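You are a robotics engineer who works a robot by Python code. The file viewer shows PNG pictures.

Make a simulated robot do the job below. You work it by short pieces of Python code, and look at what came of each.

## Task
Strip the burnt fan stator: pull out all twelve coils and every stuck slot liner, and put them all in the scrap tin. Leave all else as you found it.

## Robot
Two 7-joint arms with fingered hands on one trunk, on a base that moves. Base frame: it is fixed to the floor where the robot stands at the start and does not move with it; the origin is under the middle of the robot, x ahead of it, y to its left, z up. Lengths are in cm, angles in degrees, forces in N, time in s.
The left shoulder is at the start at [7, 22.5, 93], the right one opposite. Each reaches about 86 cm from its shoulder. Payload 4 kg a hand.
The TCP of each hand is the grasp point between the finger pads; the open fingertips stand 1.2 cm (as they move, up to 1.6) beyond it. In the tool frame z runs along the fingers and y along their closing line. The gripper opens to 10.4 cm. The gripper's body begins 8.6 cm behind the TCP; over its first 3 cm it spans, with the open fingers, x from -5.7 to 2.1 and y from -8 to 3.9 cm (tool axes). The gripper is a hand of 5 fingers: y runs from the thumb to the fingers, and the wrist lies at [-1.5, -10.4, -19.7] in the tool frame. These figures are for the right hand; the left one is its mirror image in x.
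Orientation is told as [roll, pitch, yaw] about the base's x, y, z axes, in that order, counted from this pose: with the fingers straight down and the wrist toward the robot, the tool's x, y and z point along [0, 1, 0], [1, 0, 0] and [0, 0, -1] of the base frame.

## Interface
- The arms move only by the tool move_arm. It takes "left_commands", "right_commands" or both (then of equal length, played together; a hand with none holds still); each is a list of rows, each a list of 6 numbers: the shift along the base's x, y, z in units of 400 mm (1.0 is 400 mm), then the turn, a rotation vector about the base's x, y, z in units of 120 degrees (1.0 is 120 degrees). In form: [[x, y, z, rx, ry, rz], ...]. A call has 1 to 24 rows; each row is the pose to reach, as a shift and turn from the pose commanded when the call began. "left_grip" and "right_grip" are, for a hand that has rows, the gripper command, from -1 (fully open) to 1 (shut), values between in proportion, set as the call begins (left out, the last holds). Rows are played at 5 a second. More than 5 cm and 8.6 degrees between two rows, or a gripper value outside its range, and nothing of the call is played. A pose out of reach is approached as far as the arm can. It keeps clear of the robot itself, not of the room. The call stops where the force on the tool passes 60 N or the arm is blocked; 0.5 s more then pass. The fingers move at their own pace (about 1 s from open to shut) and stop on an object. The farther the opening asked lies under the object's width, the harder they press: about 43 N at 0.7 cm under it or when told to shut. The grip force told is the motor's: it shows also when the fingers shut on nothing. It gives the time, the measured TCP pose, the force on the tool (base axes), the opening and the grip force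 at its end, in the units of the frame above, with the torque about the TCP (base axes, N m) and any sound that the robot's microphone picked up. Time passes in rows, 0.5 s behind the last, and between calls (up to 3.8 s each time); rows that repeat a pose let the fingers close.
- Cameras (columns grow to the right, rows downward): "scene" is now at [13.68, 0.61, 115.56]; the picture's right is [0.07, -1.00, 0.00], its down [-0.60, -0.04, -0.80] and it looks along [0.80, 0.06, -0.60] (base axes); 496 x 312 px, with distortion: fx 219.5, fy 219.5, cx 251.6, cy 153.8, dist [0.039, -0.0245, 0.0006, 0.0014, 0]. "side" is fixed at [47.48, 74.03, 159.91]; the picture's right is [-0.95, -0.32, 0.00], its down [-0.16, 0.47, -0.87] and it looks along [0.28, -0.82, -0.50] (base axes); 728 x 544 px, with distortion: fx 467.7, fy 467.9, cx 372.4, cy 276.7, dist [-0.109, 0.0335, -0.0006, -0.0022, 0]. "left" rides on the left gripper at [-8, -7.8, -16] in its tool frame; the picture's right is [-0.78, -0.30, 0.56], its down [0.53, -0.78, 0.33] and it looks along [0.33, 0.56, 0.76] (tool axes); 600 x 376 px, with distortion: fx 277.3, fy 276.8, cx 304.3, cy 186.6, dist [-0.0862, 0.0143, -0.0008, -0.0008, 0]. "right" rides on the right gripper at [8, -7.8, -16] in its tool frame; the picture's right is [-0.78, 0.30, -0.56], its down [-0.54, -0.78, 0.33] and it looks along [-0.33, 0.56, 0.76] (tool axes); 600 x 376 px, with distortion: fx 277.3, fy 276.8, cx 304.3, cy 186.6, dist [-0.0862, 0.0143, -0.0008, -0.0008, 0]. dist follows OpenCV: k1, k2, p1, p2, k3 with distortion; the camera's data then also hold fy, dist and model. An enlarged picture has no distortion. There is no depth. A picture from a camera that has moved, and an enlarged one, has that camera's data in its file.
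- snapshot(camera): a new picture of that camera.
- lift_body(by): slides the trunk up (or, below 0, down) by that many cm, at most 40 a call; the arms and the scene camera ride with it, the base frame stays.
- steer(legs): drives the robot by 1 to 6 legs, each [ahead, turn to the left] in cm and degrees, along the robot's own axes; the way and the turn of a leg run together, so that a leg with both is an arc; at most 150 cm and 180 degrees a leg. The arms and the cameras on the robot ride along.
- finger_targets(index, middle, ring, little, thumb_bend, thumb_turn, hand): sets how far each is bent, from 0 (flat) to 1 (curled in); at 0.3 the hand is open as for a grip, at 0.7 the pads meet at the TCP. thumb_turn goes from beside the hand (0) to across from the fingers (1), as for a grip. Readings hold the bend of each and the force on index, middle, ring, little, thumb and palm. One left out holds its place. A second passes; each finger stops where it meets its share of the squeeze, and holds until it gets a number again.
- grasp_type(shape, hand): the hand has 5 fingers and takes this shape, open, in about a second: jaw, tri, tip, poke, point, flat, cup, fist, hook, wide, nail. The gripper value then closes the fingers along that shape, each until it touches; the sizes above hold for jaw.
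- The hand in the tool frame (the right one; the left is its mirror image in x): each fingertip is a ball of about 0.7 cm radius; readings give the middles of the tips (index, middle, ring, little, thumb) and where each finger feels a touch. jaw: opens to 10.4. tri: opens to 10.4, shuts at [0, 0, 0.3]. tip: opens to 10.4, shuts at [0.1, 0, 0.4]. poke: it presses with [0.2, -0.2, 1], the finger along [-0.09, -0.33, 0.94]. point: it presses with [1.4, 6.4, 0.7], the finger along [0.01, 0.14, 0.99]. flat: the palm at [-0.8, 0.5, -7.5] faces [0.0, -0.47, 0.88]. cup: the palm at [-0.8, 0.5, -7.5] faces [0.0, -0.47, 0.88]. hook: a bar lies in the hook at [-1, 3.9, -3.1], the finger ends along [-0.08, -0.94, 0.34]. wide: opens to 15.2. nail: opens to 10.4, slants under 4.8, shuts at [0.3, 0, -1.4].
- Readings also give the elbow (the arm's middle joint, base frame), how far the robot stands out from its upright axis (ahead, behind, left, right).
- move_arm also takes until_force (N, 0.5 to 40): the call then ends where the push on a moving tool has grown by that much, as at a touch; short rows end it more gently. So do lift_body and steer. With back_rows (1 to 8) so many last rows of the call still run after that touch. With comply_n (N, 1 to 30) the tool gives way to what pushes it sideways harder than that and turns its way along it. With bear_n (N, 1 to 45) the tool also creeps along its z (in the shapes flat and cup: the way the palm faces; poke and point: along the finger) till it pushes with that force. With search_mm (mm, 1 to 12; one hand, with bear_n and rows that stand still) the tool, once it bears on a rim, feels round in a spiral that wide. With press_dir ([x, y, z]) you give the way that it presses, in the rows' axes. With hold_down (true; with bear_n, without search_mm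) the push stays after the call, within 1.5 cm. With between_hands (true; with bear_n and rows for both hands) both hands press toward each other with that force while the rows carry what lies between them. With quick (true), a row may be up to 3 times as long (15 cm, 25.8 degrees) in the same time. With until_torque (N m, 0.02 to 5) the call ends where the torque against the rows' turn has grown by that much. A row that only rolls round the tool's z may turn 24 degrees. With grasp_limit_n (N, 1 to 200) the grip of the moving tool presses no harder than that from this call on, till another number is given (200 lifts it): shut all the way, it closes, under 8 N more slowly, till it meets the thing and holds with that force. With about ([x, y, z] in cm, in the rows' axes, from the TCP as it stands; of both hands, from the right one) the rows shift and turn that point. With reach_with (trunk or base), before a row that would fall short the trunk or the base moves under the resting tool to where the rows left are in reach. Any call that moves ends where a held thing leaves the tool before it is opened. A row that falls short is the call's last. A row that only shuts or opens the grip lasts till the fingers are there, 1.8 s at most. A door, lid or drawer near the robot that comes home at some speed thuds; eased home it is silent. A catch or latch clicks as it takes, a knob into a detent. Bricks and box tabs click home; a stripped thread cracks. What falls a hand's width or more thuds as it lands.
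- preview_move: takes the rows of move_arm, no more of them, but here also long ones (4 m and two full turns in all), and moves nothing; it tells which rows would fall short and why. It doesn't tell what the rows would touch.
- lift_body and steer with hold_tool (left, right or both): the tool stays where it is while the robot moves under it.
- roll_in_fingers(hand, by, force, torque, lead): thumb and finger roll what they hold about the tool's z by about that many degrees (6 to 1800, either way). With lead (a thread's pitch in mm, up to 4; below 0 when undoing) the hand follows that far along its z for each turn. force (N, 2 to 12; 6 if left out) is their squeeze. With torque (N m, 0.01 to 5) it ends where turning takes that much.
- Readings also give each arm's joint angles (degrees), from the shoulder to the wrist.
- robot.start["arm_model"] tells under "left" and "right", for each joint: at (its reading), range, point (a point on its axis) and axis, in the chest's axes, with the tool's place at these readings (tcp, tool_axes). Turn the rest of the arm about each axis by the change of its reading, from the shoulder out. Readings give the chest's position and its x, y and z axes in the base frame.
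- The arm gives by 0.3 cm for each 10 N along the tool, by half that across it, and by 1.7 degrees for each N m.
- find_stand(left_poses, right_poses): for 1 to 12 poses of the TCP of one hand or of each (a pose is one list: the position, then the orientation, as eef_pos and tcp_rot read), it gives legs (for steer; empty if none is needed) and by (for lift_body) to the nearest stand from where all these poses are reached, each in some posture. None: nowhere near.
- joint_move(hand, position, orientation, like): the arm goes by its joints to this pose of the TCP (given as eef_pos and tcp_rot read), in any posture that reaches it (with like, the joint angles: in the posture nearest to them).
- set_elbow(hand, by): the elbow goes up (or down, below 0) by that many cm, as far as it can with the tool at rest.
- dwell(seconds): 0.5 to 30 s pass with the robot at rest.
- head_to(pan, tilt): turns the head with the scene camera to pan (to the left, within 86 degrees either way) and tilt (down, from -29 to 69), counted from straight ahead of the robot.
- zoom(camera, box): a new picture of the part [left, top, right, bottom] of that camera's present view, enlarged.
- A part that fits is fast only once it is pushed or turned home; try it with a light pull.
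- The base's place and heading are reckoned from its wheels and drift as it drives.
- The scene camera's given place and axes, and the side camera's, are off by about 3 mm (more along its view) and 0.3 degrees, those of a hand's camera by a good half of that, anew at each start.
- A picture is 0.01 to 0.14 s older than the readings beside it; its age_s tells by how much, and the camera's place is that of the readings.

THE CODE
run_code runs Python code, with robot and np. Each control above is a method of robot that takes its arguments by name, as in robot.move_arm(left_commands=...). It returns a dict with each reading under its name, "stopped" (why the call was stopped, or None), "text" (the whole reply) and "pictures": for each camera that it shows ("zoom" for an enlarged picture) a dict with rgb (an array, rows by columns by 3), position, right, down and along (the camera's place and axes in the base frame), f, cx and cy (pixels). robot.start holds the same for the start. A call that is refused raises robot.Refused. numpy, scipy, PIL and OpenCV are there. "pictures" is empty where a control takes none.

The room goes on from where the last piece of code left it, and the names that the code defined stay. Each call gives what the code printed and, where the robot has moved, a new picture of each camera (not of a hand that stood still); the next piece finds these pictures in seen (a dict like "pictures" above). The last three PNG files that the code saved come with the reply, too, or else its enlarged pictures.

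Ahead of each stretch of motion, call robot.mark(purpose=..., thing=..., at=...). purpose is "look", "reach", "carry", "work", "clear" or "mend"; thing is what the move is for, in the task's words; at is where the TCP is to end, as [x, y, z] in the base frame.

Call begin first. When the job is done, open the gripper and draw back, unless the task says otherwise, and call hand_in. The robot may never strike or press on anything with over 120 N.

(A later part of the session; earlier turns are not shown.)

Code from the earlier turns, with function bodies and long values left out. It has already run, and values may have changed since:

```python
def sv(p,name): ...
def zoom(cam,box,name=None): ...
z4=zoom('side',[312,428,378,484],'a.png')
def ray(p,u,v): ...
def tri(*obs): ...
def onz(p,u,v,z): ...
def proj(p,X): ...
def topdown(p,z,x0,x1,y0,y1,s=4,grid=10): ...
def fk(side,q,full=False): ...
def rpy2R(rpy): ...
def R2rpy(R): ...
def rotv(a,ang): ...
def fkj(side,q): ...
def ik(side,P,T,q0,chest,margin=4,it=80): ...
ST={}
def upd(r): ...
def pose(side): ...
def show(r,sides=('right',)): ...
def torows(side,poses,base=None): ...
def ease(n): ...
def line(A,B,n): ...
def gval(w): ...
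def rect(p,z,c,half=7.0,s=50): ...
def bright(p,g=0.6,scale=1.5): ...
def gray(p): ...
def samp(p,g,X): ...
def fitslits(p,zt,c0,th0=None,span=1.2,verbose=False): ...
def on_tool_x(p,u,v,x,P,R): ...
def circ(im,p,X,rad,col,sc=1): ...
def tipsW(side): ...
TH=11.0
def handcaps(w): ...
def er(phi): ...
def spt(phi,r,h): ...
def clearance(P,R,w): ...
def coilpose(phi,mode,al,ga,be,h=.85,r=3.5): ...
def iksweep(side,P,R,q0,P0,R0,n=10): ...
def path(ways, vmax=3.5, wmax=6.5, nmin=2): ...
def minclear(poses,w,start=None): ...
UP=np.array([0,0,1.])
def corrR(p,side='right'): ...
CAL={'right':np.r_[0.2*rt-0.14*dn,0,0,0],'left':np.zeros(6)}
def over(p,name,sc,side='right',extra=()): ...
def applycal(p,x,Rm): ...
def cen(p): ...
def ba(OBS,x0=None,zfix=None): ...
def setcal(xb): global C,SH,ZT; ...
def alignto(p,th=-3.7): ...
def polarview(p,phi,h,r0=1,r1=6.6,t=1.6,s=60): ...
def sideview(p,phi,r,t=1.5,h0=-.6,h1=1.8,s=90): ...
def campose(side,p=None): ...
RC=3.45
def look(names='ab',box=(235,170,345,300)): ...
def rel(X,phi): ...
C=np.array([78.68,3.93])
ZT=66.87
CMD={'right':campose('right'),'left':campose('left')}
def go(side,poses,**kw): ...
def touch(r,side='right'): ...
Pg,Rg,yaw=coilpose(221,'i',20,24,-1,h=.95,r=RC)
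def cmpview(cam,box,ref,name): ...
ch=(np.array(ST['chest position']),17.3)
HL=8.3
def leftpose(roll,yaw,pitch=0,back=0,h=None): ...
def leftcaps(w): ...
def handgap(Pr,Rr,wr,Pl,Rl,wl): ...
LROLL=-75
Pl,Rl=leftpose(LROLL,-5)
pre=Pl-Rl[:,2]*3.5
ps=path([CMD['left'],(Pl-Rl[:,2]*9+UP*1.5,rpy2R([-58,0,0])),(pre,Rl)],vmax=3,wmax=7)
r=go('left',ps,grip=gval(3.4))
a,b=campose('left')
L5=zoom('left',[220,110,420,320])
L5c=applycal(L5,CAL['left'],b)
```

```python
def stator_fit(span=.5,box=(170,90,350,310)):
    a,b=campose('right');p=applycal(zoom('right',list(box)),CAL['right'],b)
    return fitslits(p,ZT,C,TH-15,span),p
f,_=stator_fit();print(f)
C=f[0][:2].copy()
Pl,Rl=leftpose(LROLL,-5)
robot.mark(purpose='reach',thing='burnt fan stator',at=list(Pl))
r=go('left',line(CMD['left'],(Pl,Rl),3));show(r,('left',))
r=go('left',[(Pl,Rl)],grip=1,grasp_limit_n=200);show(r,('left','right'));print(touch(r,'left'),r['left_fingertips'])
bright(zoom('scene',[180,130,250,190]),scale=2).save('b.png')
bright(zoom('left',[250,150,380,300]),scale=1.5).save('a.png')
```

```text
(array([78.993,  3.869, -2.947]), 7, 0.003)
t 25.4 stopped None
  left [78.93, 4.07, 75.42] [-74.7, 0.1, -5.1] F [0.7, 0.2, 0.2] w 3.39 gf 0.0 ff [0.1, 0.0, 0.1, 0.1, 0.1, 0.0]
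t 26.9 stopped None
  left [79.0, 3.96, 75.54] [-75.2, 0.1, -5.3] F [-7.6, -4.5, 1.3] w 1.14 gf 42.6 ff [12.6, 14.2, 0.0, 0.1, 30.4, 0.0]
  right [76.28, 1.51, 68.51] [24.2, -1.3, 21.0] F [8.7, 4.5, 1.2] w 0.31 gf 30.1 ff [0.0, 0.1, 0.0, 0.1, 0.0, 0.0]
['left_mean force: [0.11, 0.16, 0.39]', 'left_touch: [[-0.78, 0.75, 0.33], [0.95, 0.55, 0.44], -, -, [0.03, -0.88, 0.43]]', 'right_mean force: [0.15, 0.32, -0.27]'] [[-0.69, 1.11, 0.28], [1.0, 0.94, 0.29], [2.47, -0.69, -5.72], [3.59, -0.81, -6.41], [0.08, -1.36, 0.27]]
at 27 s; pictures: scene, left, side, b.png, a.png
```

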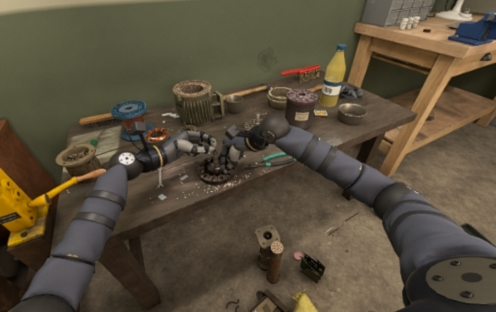

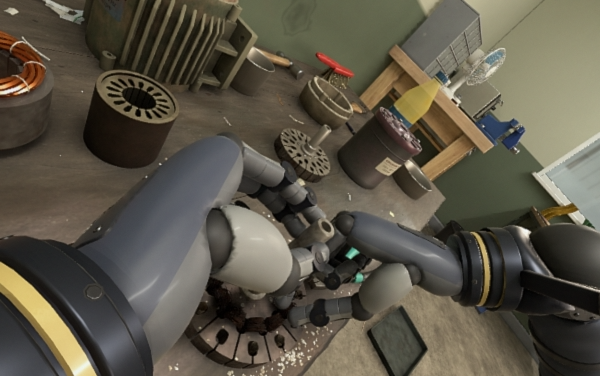

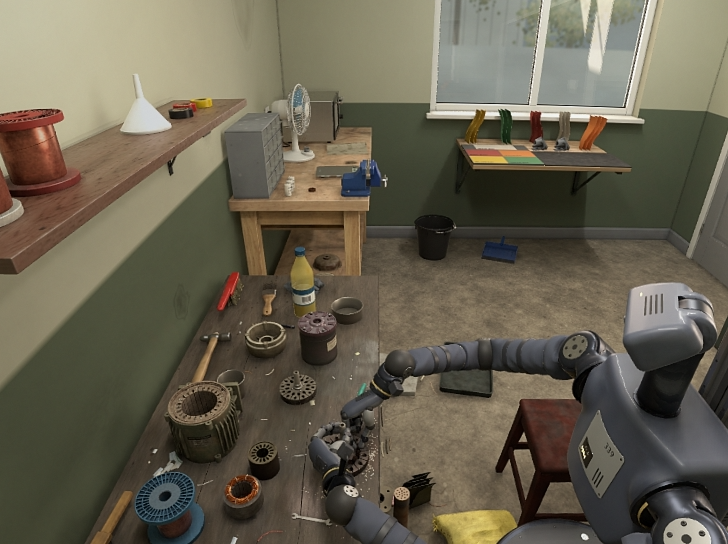

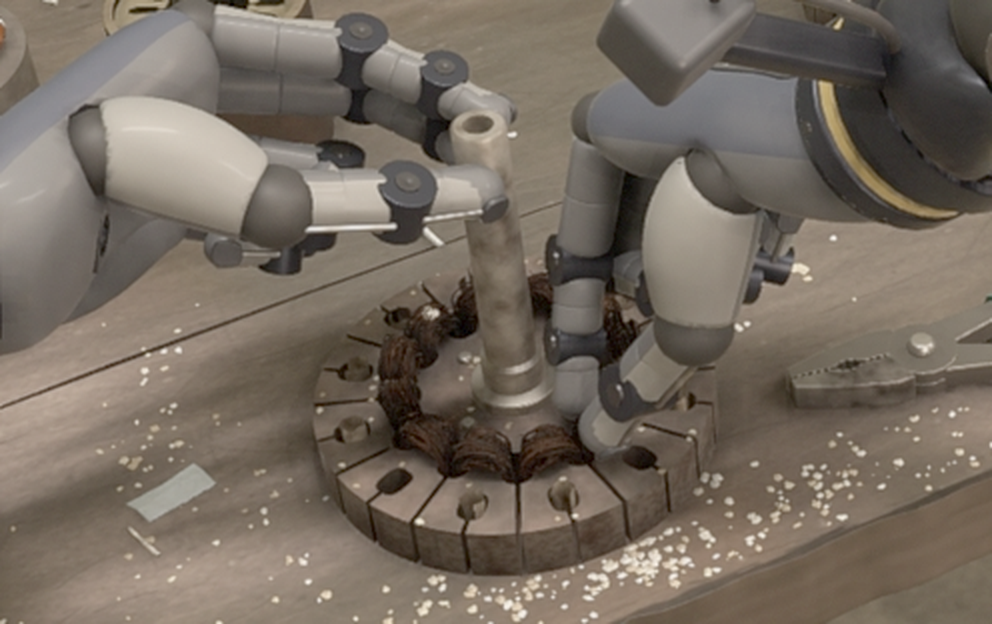

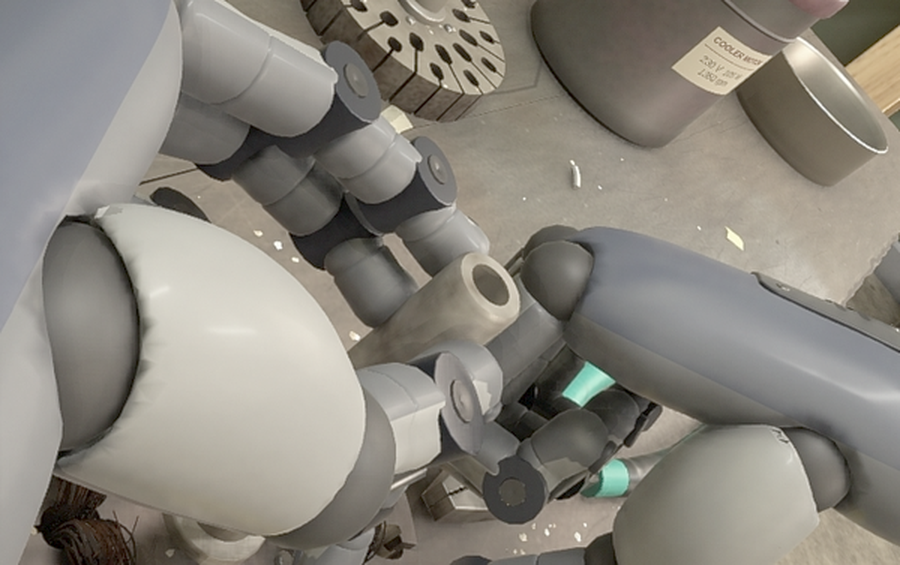

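```python
print(r['text'])
f,p=stator_fit();print(f)
look('a')
bright(zoom('scene',[205,158,240,186]),scale=2).save('b.png')
p=cmpview('side',[312,428,378,484],z4,'c.png')
```

```text
t: 26.9
left_eef_pos: [79.0, 3.96, 75.54]
left_tcp_rot: [-75.2, 0.1, -5.3]
left_wrist_force: [-7.6, -4.5, 1.3]
left_mean force: [0.11, 0.16, 0.39]
left_ft_torque: [0.04, -0.05, -0.03]
left_grip_width: 1.14
left_grip_force: 42.6
left_shape: tri
left_bend: [0.68, 0.68, 0.96, 0.98, 0.66, 1.0]
left_finger forces: [12.6, 14.2, 0.0, 0.1, 30.4, 0.0]
left_fingertips: [[-0.69, 1.11, 0.28], [1.0, 0.94, 0.29], [2.47, -0.69, -5.72], [3.59, -0.81, -6.41], [0.08, -1.36, 0.27]]
left_touch: [[-0.78, 0.75, 0.33], [0.95, 0.55, 0.44], -, -, [0.03, -0.88, 0.43]]
left_joint angles: [53.6, -1.0, -39.5, 57.1, 92.1, -47.0, 19.8]
left_elbow: [40.73, 31.86, 74.56]
right_eef_pos: [76.28, 1.51, 68.51]
right_tcp_rot: [24.2, -1.3, 21.0]
right_wrist_force: [8.7, 4.5, 1.2]
right_mean force: [0.15, 0.32, -0.27]
right_ft_torque: [-0.13, 0.11, 0.08]
right_grip_width: 0.31
right_grip_force: 30.1
right_shape: tip
right_bend: [0.71, 1.0, 1.0, 1.0, 0.72, 0.99]
right_finger forces: [0.0, 0.1, 0.0, 0.1, 0.0, 0.0]
right_fingertips: [[0.23, 0.51, 0.4], [-0.83, -0.21, -5.81], [-2.43, -0.44, -6.51], [-3.64, -0.7, -6.99], [0.73, 0.34, -0.16]]
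right_joint angles: [41.9, 45.2, -35.6, 102.0, -122.7, 65.4, -139.9]
right_elbow: [50.45, -33.75, 76.07]
left joints allow a turn about the tool's z of: [40.0, -80.0]
trunk travel left (down, up): [-42.3, 51.7]
robot x, y, heading: [13.72, 2.0, 17.3]
stands out: [70.0, 27.0, 30.8, 53.2]
chest position: [13.8, 2.08, 92.84]
chest axes: [[0.9549, 0.297, -0.0001], [-0.297, 0.9549, -0.0002], [0.0, 0.0002, 1.0]]
head pan, tilt: [-28.0, 40.0]
stops so far: 1
(array([79.08 ,  4.022, -2.992]), 6, 0.006)
at 27 s; pictures: a.png, b.png, c.png
```

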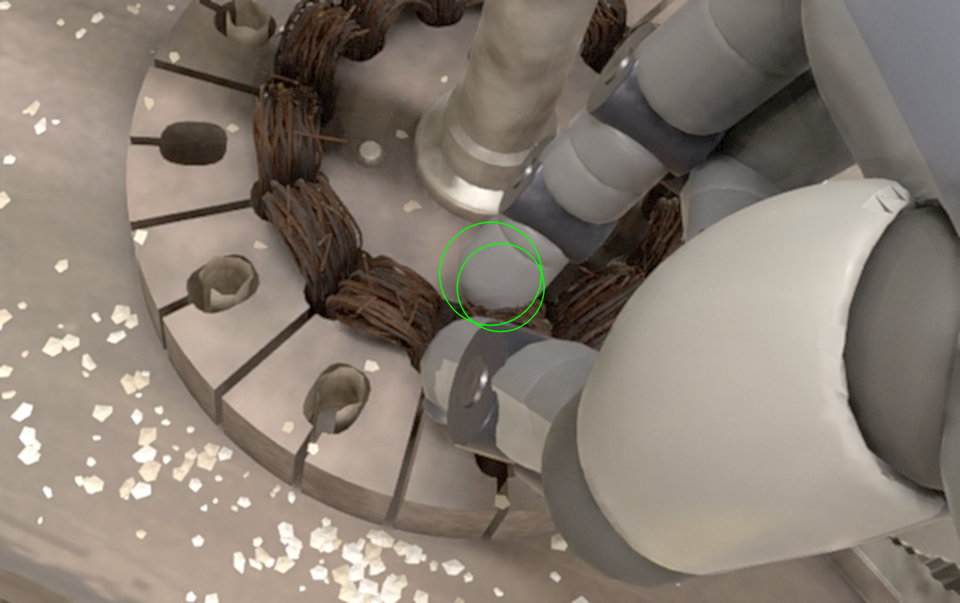

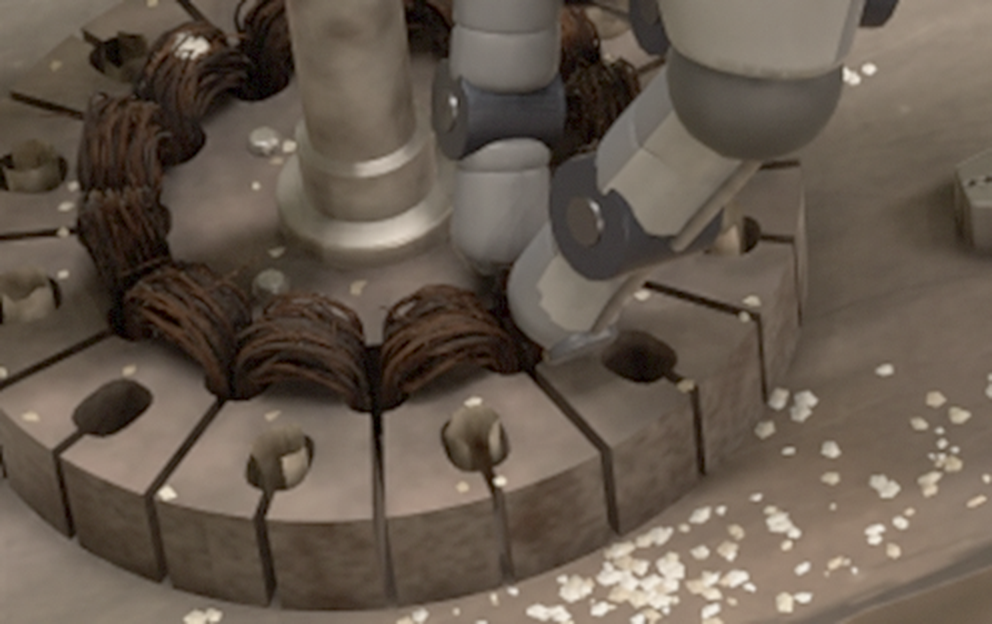

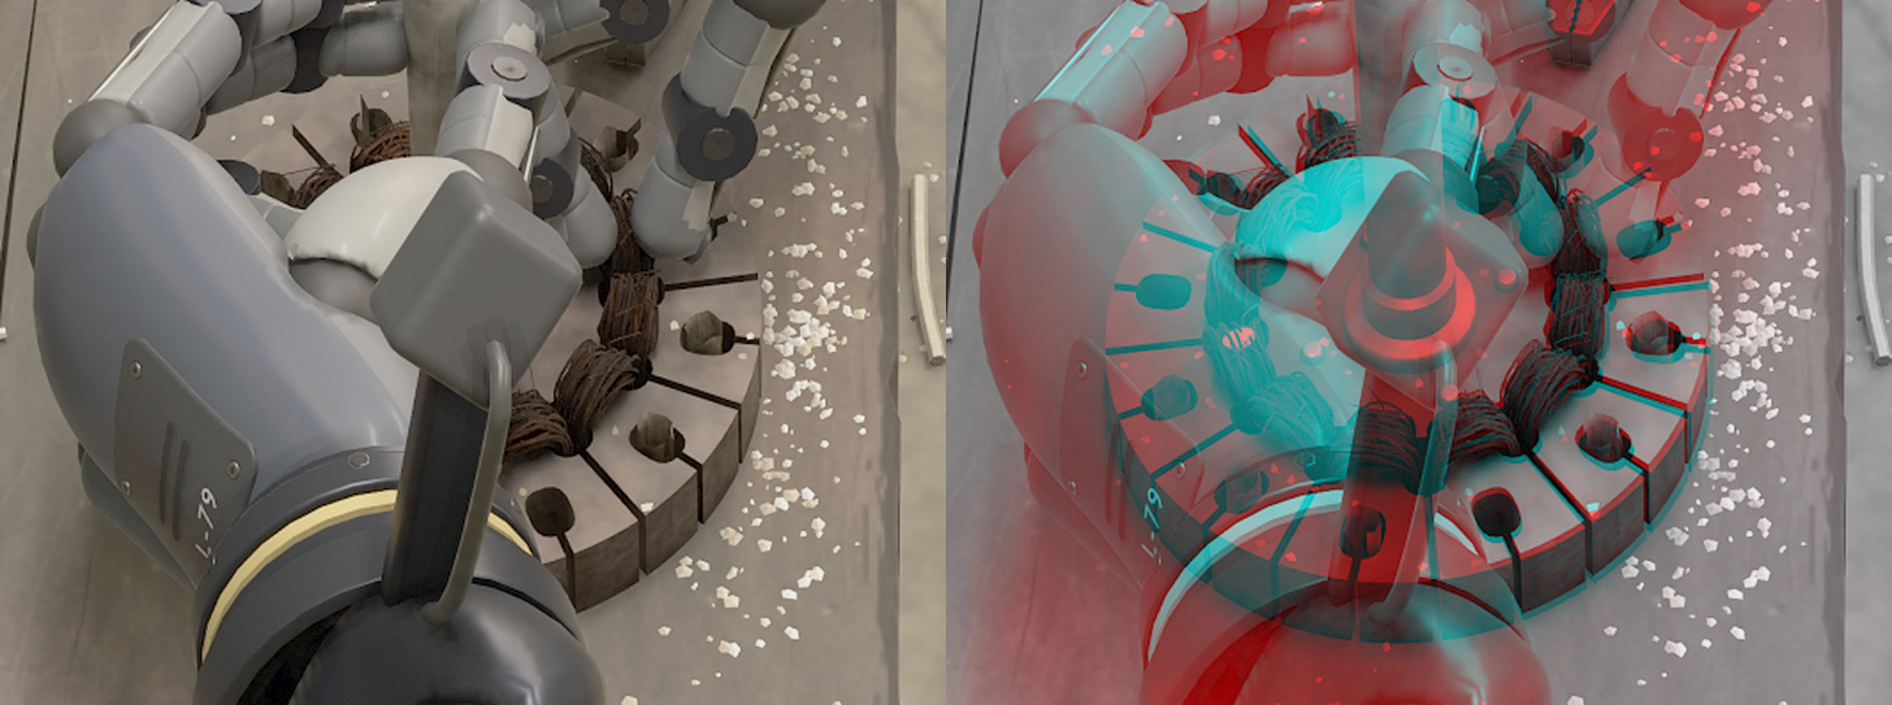

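```python
robot.mark(purpose='work',thing='burnt fan stator',at=list(Pl))
r=go('left',[CMD['left']]*4,bear_n=22,press_dir=[0,0,-1],hold_down=True);show(r,('left','right'));print(touch(r,'left'),touch(r),r['right_fingertips'],r['left_fingertips'])
print(r['text'][-400:])
f,p=stator_fit();print(f)
look('a')
```

```text
t 27.5 stopped stopped in row 1 (right hand): the held thing left the tool; the commanded pose is now the measured one
  left [78.86, 3.84, 75.42] [-74.9, 0.2, -5.4] F [-1.6, 1.6, -0.3] w 0.7 gf 43.4 ff [19.2, 21.2, 0.0, 0.0, 41.2, 0.0]
  right [76.41, 1.56, 68.56] [24.3, -1.5, 20.9] F [0.0, 0.9, -0.4] w 0.57 gf 30.2 ff [0.0, 0.1, 0.0, 0.0, 0.1, 0.1]
['left_touch: [[-0.93, 0.68, 0.21], [0.81, 0.69, 0.42], -, -, [-0.09, -0.8, 0.31]]'] [] [[0.41, -0.7, -0.19], [-0.88, -0.18, -5.83], [-2.43, -0.44, -6.51], [-3.64, -0.7, -6.99], [1.56, 1.3, -0.7]] [[-0.96, 1.09, 0.22], [0.81, 0.96, 0.34], [2.43, -0.67, -6.24], [3.62, -0.78, -6.87], [-0.14, -1.14, 0.18]]
-80.0]
trunk travel left (down, up): [-42.3, 51.7]
robot x, y, heading: [13.72, 2.0, 17.2]
stands out: [70.0, 27.0, 30.8, 53.1]
chest position: [13.79, 2.05, 92.83]
chest axes: [[0.955, 0.2965, 0.0001], [-0.2965, 0.955, 0.0], [-0.0001, -0.0001, 1.0]]
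head pan, tilt: [-28.0, 40.0]
stops so far: 1
stopped in row 1 (right hand): the held thing left the tool; the commanded pose is now the measured one
(array([78.607,  3.556, -1.882]), 7, 0.007)
at 28 s; pictures: scene, left, side, a.png
```

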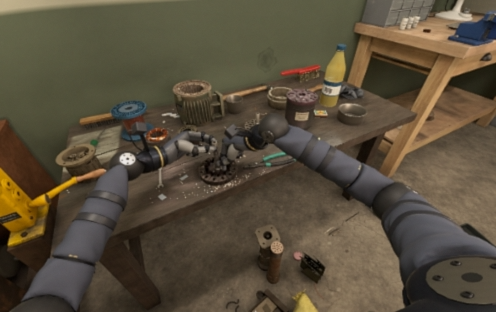

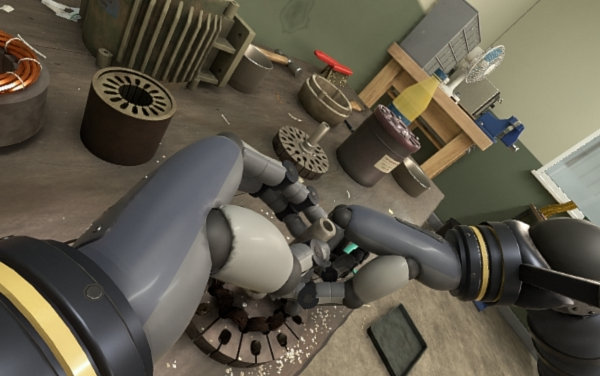

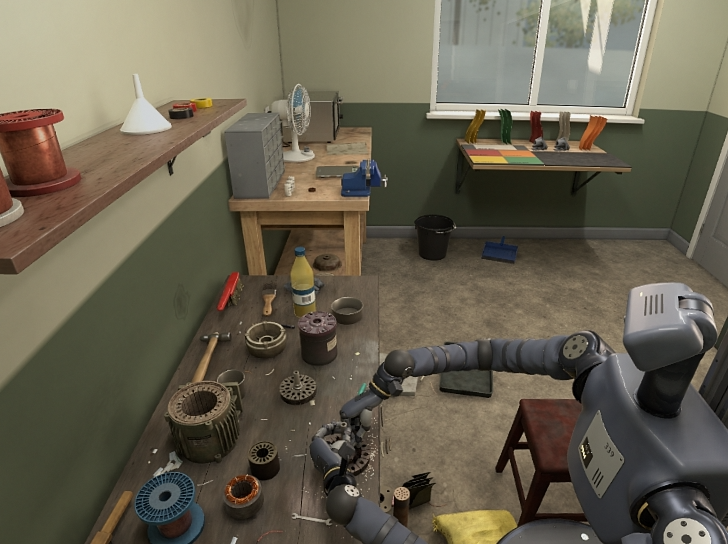

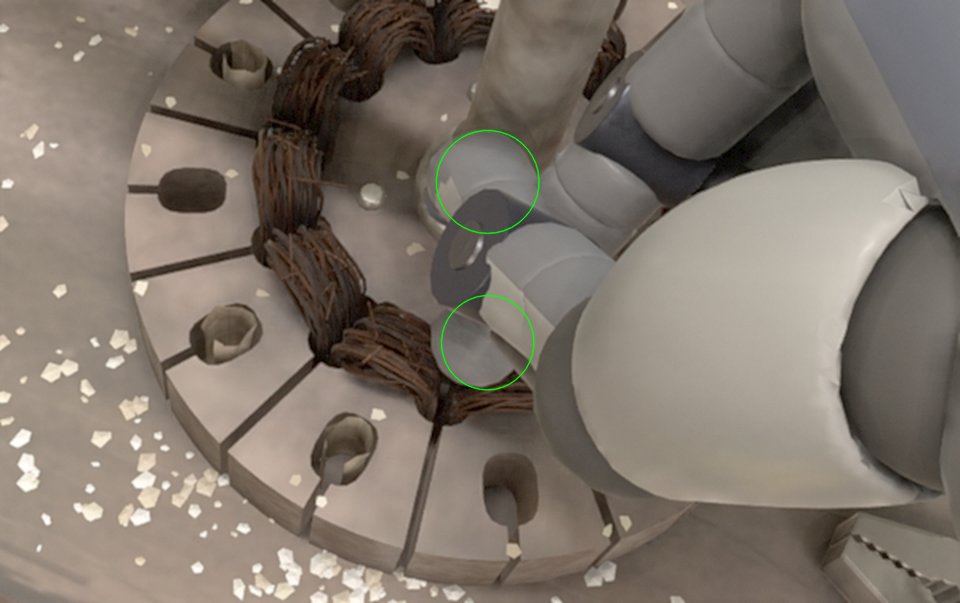

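```python
CMD['right']=campose('right');CMD['left']=campose('left')
a,b=CMD['right']
print([handgap(a+UP*h,b,2,*CMD['left'],1.0) for h in (0,1,2,3,4,5,6)])
robot.mark(purpose='mend',thing='coil',at=list(a+UP*.9))
r=go('right',[(a+UP*h,b) for h in (.6,.9,.9)],grip=gval(2.0));show(r);print(r['right_fingertips'])
robot.mark(purpose='work',thing='burnt fan stator',at=list(CMD['left'][0]))
r=go('left',[CMD['left']]*4,bear_n=22,press_dir=[0,0,-1],hold_down=True);show(r,('left','right'));print(touch(r,'left'),r['left_fingertips'],r['right_fingertips'])
print(r['text'][-300:])
f,p=stator_fit();print(f)
look('a')
```

```text
[0.75, 0.46, 0.21, -0.09, -0.19, -0.11, 0.03]
t 28.6 stopped None
  right [76.4, 1.28, 69.46] [24.2, -1.4, 20.8] F [-2.3, -3.2, 0.1] w 1.86 gf 0.0 ff [3.2, 0.0, 0.1, 0.0, 0.0, 0.0]
[[0.09, 1.49, 0.34], [-0.77, -0.39, -4.65], [-2.53, -0.64, -5.56], [-3.62, -0.76, -6.24], [-0.02, -1.82, 0.33]]
t 29.8 stopped None
  left [78.79, 3.96, 75.2] [-75.8, -0.7, -5.5] F [-1.9, 2.9, 19.8] w 0.65 gf 43.1 ff [19.3, 21.4, 0.1, 0.0, 42.6, 0.1]
  right [76.27, 1.32, 69.55] [24.1, -1.4, 20.8] F [-1.9, -3.9, -1.3] w 2.23 gf 0.1 ff [4.5, 0.0, 0.0, 0.1, 0.1, 0.0]
['left_mean force: [-0.65, 2.75, 12.09]', 'left_touch: [[-0.97, 0.69, 0.34], [0.76, 0.69, 0.41], -, -, [-0.3, -0.81, 0.27]]', 'right_mean force: [-1.84, -4.2, -1.06]'] [[-1.0, 1.06, 0.29], [0.81, 0.96, 0.34], [2.56, -0.54, -6.47], [3.77, -0.63, -7.14], [-0.32, -1.12, 0.23]] [[0.03, 1.68, 0.47], [-0.77, -0.39, -4.65], [-2.57, -0.74, -5.54], [-3.66, -0.77, -6.2], [-0.02, -1.82, 0.33]]
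80.0]
trunk travel left (down, up): [-42.3, 51.7]
robot x, y, heading: [13.72, 2.0, 17.3]
stands out: [69.9, 27.0, 30.8, 53.2]
chest position: [13.49, 2.0, 92.87]
chest axes: [[0.9549, 0.2968, 0.0028], [-0.2968, 0.9549, -0.0007], [-0.0029, -0.0001, 1.0]]
head pan, tilt: [-28.0, 40.0]
stops so far: 1
(array([78.553,  3.479, -1.995]), 6, 0.002)
at 30 s; pictures: scene, right, side, a.png
```

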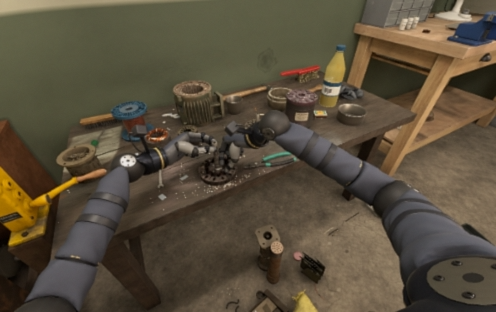

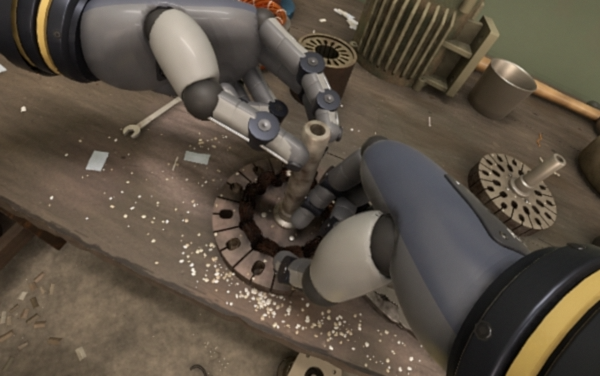

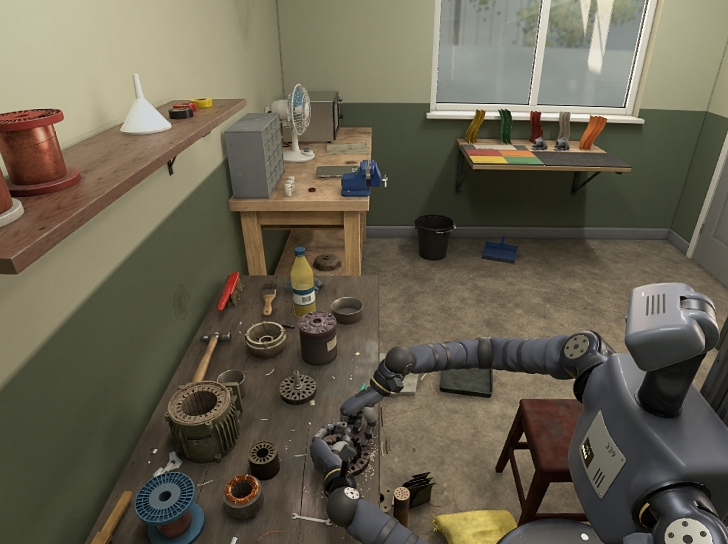

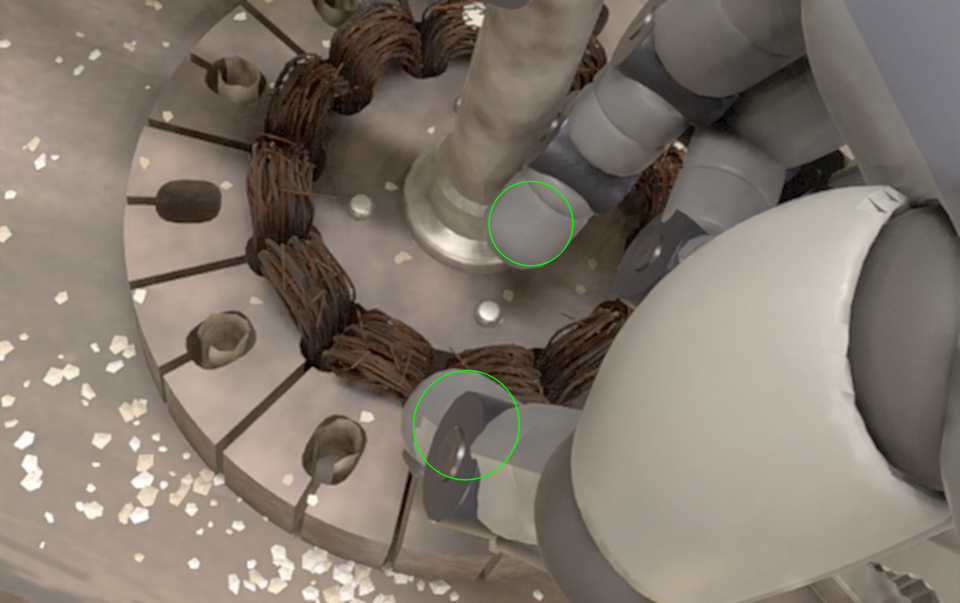

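```python
C=f[0][:2].copy();TH=f[0][2]+15
Pg,Rg,yaw=coilpose(TH+210,'i',21,26,-1,h=.93,r=RC)
print(clearance(Pg,Rg,2.0),[handgap(Pg+UP*h,Rg,.6,*CMD['left'],1.0) for h in (0,1,2,3,4,5,6)])
robot.mark(purpose='mend',thing='coil',at=list(Pg))
r=go('right',path([CMD['right'],(Pg+UP*.9,Rg),(Pg,Rg)],vmax=.6));show(r,('left','right'));print(touch(r))
a,b=campose('right')
for t in np.array(ST['right_fingertips'])[[0,4]]: print(rel(a+b@t,TH+210))
f,p=stator_fit();print(f)
look('a')
```

```text
(np.float64(0.2474537281580702), np.float64(2.3356140663013436)) [1.59, 1.35, 1.12, 0.87, 0.71, 0.78, 0.7]
t 31.3 stopped None
  left [78.78, 3.97, 75.16] [-75.8, -0.9, -5.3] F [-0.4, 4.4, 21.1] w 0.65 gf 42.8 ff [19.4, 21.9, 0.1, 0.0, 41.9, 0.1]
  right [76.19, 0.79, 68.15] [25.8, -1.2, 22.0] F [-0.1, 0.5, -0.6] w 2.0 gf 0.1 ff [0.0, 0.0, 0.1, 0.1, 0.1, 0.1]
[]
[1.67 0.77 1.03]
[ 4.98 -0.39  1.06]
(array([78.894,  3.654, -1.839]), 6, 0.002)
at 31 s; pictures: scene, right, side, a.png
```

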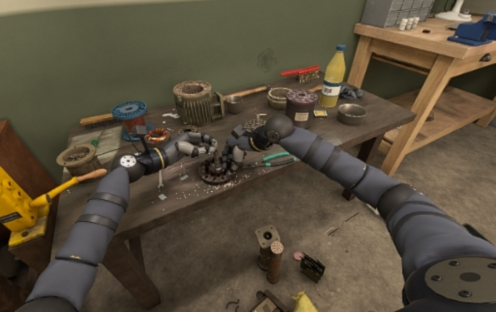

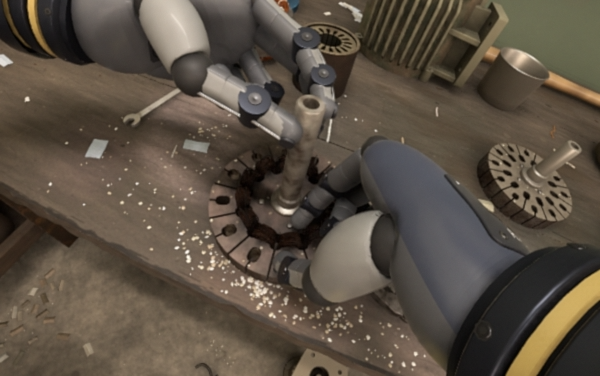

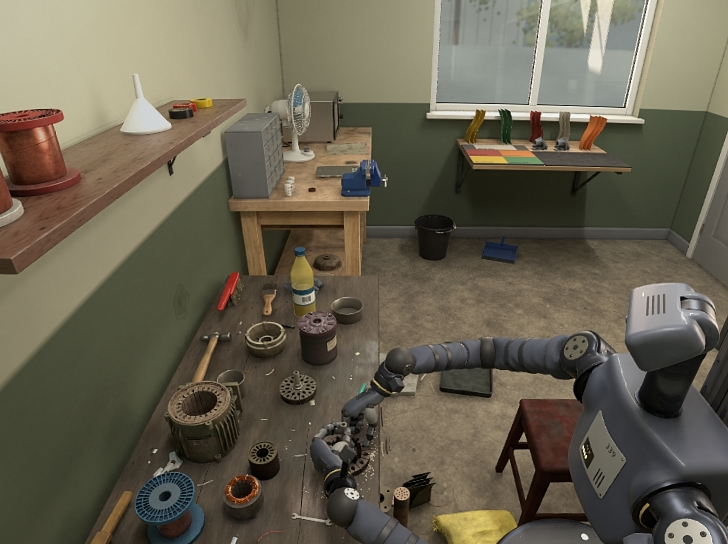

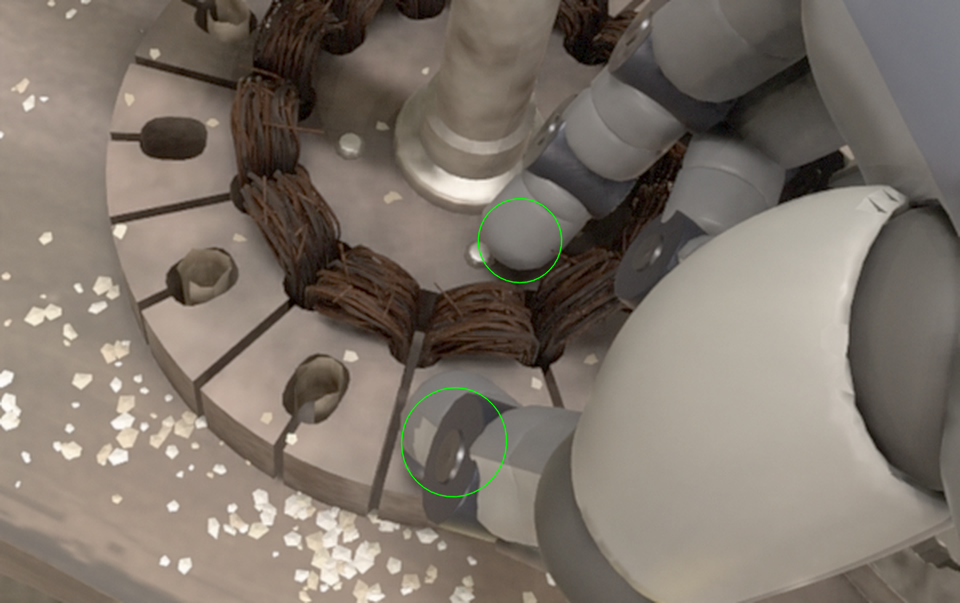

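```python
C=f[0][:2].copy();TH=f[0][2]+15
def rebase(side):
    # take the settled measured pose as the origin of the next rows
    CMD[side]=campose(side);return CMD[side]
print(CMD['right'][0].round(2),rebase('right')[0].round(2))
Pg,Rg,yaw=coilpose(TH+210,'i',21,26,-1,h=.92,r=RC)
robot.mark(purpose='reach',thing='coil',at=list(Pg))
r=go('right',[(Pg,Rg)]*2,grip=1,grasp_limit_n=18);show(r,('left','right'));print(touch(r),r['right_fingertips'])
a,b=campose('right')
for t in np.array(ST['right_fingertips'])[[0,4]]: print(rel(a+b@t,TH+210))
robot.mark(purpose='work',thing='coil',at=list(Pg+UP*2.6))
r=go('right',[(Pg+UP*h,Rg) for h in (.25,.5,.75,1.0)]);show(r,('left','right'));print(touch(r),r['right_fingertips'])
f,p=stator_fit();print(f)
look('a')
```

```text
[76.13  1.   68.12] [76.37  0.93 68.28]
t 32.3 stopped None
  left [78.79, 3.98, 75.15] [-75.8, -0.8, -5.3] F [-3.3, 2.7, 21.1] w 0.65 gf 43.3 ff [18.8, 21.1, 0.0, 0.0, 42.5, 0.0]
  right [76.41, 0.91, 68.01] [26.0, -1.0, 22.1] F [2.3, -0.9, 0.6] w 0.14 gf 17.8 ff [7.6, 0.0, 0.0, 0.0, 6.3, 0.0]
['right_touch: [[0.15, 0.25, 0.33], -, -, -, [0.19, -0.69, 0.39]]'] [[0.2, 0.7, 0.53], [-0.81, -0.38, -4.76], [-2.51, -0.69, -5.59], [-3.8, -0.86, -6.2], [-0.01, -1.35, 0.33]]
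[2.67 0.03 0.89]
[ 4.68 -0.46  0.94]
t 33.6 stopped None
  left [78.96, 3.8, 75.0] [-75.9, -0.9, -5.5] F [-4.4, 3.5, 21.0] w 0.65 gf 42.6 ff [18.2, 20.5, 0.0, 0.0, 42.8, 0.0]
  right [76.3, 1.06, 68.46] [26.1, -0.6, 22.1] F [0.9, -0.4, -11.5] w 0.2 gf 18.3 ff [15.4, 0.0, 0.0, 0.0, 16.5, 0.1]
['right_touch: [[-0.01, 0.29, 0.38], -, -, -, [-0.27, -0.59, 0.29]]'] [[0.08, 0.62, 0.4], [-0.74, -0.32, -5.86], [-2.54, -0.45, -6.55], [-3.69, -0.51, -7.05], [-0.29, -1.08, 0.17]]
(array([78.811,  3.519, -1.54 ]), 6, 0.004)
at 34 s; pictures: scene, right, side, a.png
```

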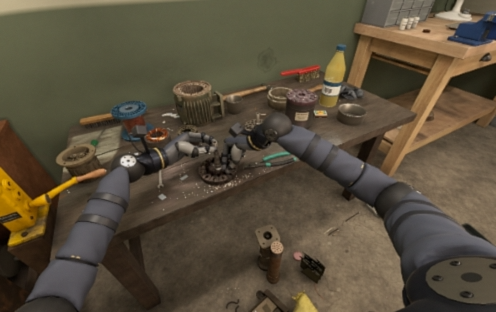

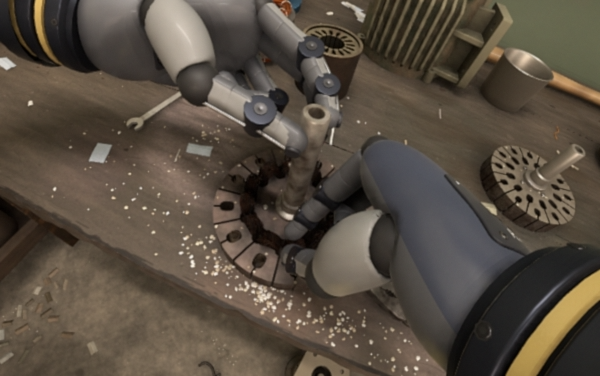

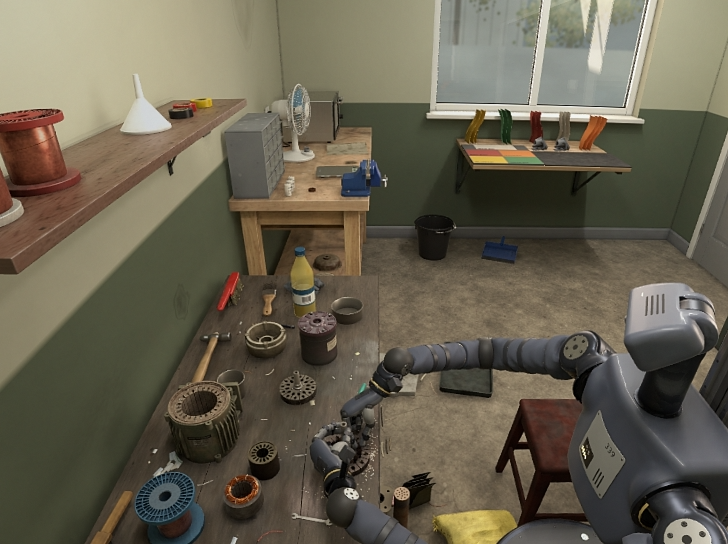

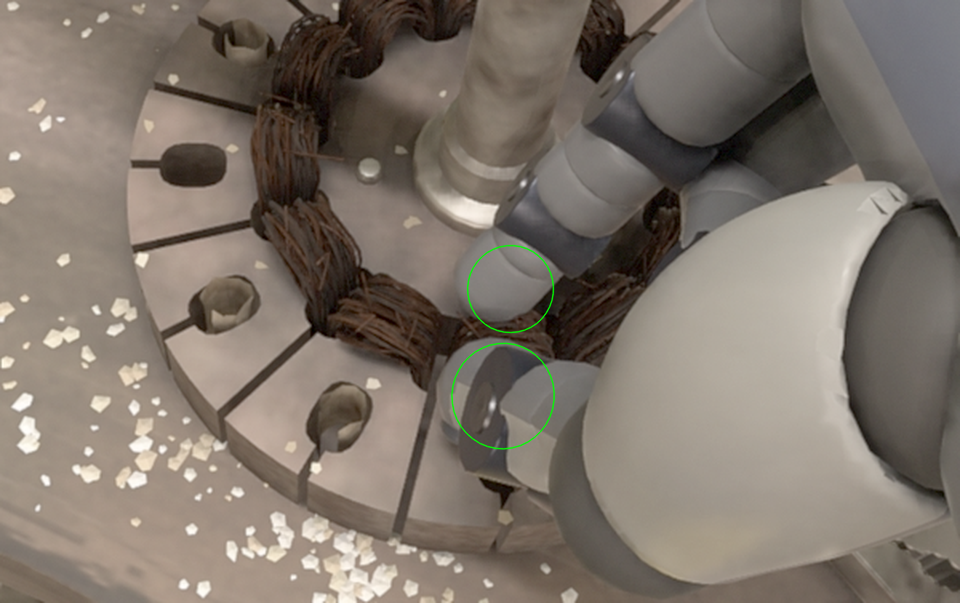

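```python
r=go('right',[(Pg+UP*h,Rg) for h in (1.25,1.5,1.75,2.0)]);show(r,('left','right'));print(touch(r),r['right_fingertips'])
f,p=stator_fit();print(f)
look('a')
bright(zoom('scene',[205,158,240,186]),scale=2).save('b.png')
```

```text
t 34.3 stopped stopped in row 2 (right hand): the held thing left the tool; the commanded pose is now the measured one
  left [78.93, 3.81, 74.99] [-76.0, -1.0, -5.3] F [0.5, 1.2, 21.0] w 0.65 gf 43.0 ff [19.7, 22.0, 0.0, 0.1, 41.1, 0.1]
  right [76.29, 1.09, 69.31] [26.1, -1.2, 21.8] F [-0.6, 0.4, -0.5] w 0.02 gf 18.3 ff [0.0, 0.0, 0.0, 0.0, 0.0, 0.1]
[] [[0.21, 0.29, 0.41], [-0.82, -0.42, -4.8], [-2.56, -0.73, -5.62], [-3.6, -0.69, -6.23], [-0.22, -0.75, 0.37]]
(array([78.581,  3.389, -1.5  ]), 7, 0.002)
at 35 s; pictures: scene, right, side, a.png, b.png
```

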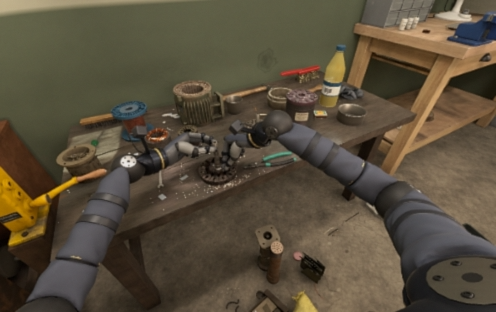

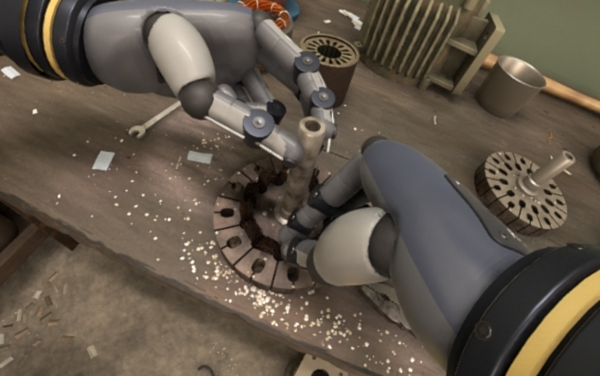

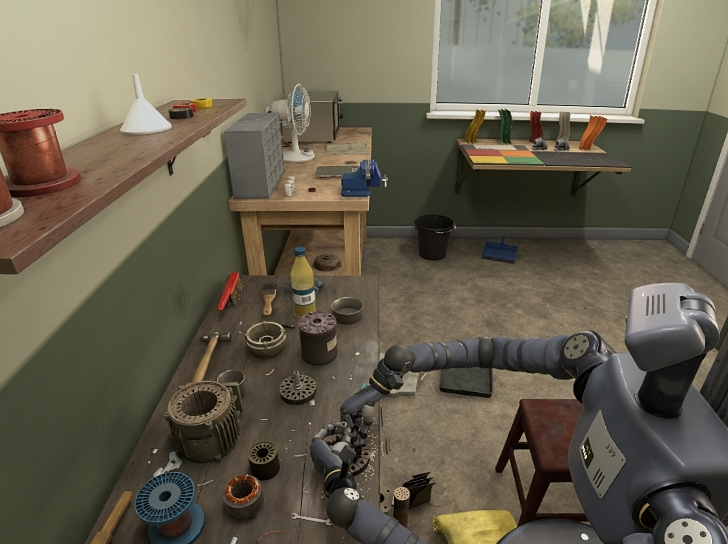

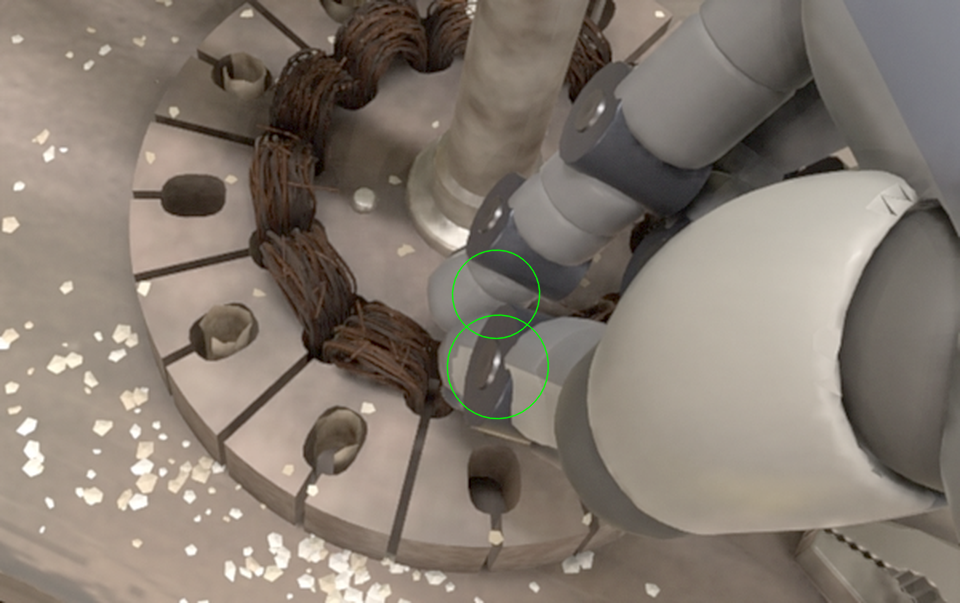

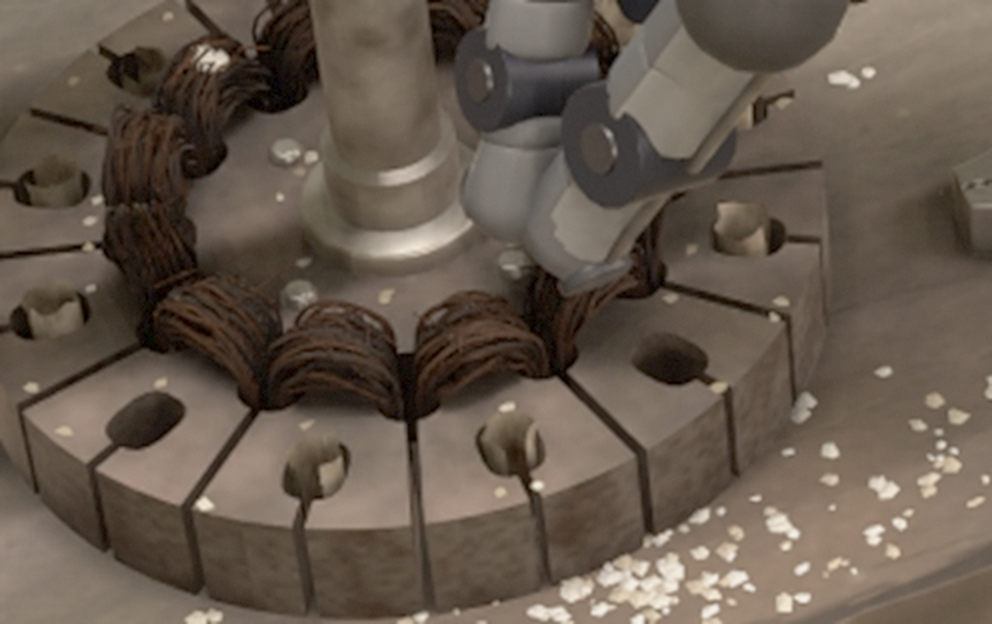

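```python
rebase('right');rebase('left')
bright(zoom('scene',[214,164,234,180]),scale=2).save('a.png')
bright(zoom('left',[250,290,330,350]),scale=1.7).save('b.png')
bright(zoom('side',[340,432,374,468]),scale=1.3).save('c.png')
print(r['text'][-900:])
```

```text
, -0.5]
right_ft_torque: [-0.01, -0.02, -0.01]
right_grip_width: 0.02
right_grip_force: 18.3
right_shape: tip
right_bend: [0.7, 0.93, 0.95, 0.96, 0.7, 1.0]
right_finger forces: [0.0, 0.0, 0.0, 0.0, 0.0, 0.1]
right_fingertips: [[0.21, 0.29, 0.41], [-0.82, -0.42, -4.8], [-2.56, -0.73, -5.62], [-3.6, -0.69, -6.23], [-0.22, -0.75, 0.37]]
right_joint angles: [42.3, 46.0, -34.8, 101.1, -118.9, 64.9, -141.9]
right_elbow: [50.52, -34.41, 76.3]
right joints allow a turn about the tool's z of: [180.0, -20.0]
trunk travel left (down, up): [-42.3, 51.7]
robot x, y, heading: [13.72, 2.0, 17.3]
stands out: [69.9, 27.0, 30.8, 53.5]
chest position: [13.61, 2.14, 92.74]
chest axes: [[0.955, 0.2966, 0.0024], [-0.2966, 0.955, -0.0009], [-0.0026, 0.0001, 1.0]]
head pan, tilt: [-28.0, 40.0]
stops so far: 1
stopped in row 2 (right hand): the held thing left the tool; the commanded pose is now the measured one
at 35 s; pictures: a.png, b.png, c.png
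```

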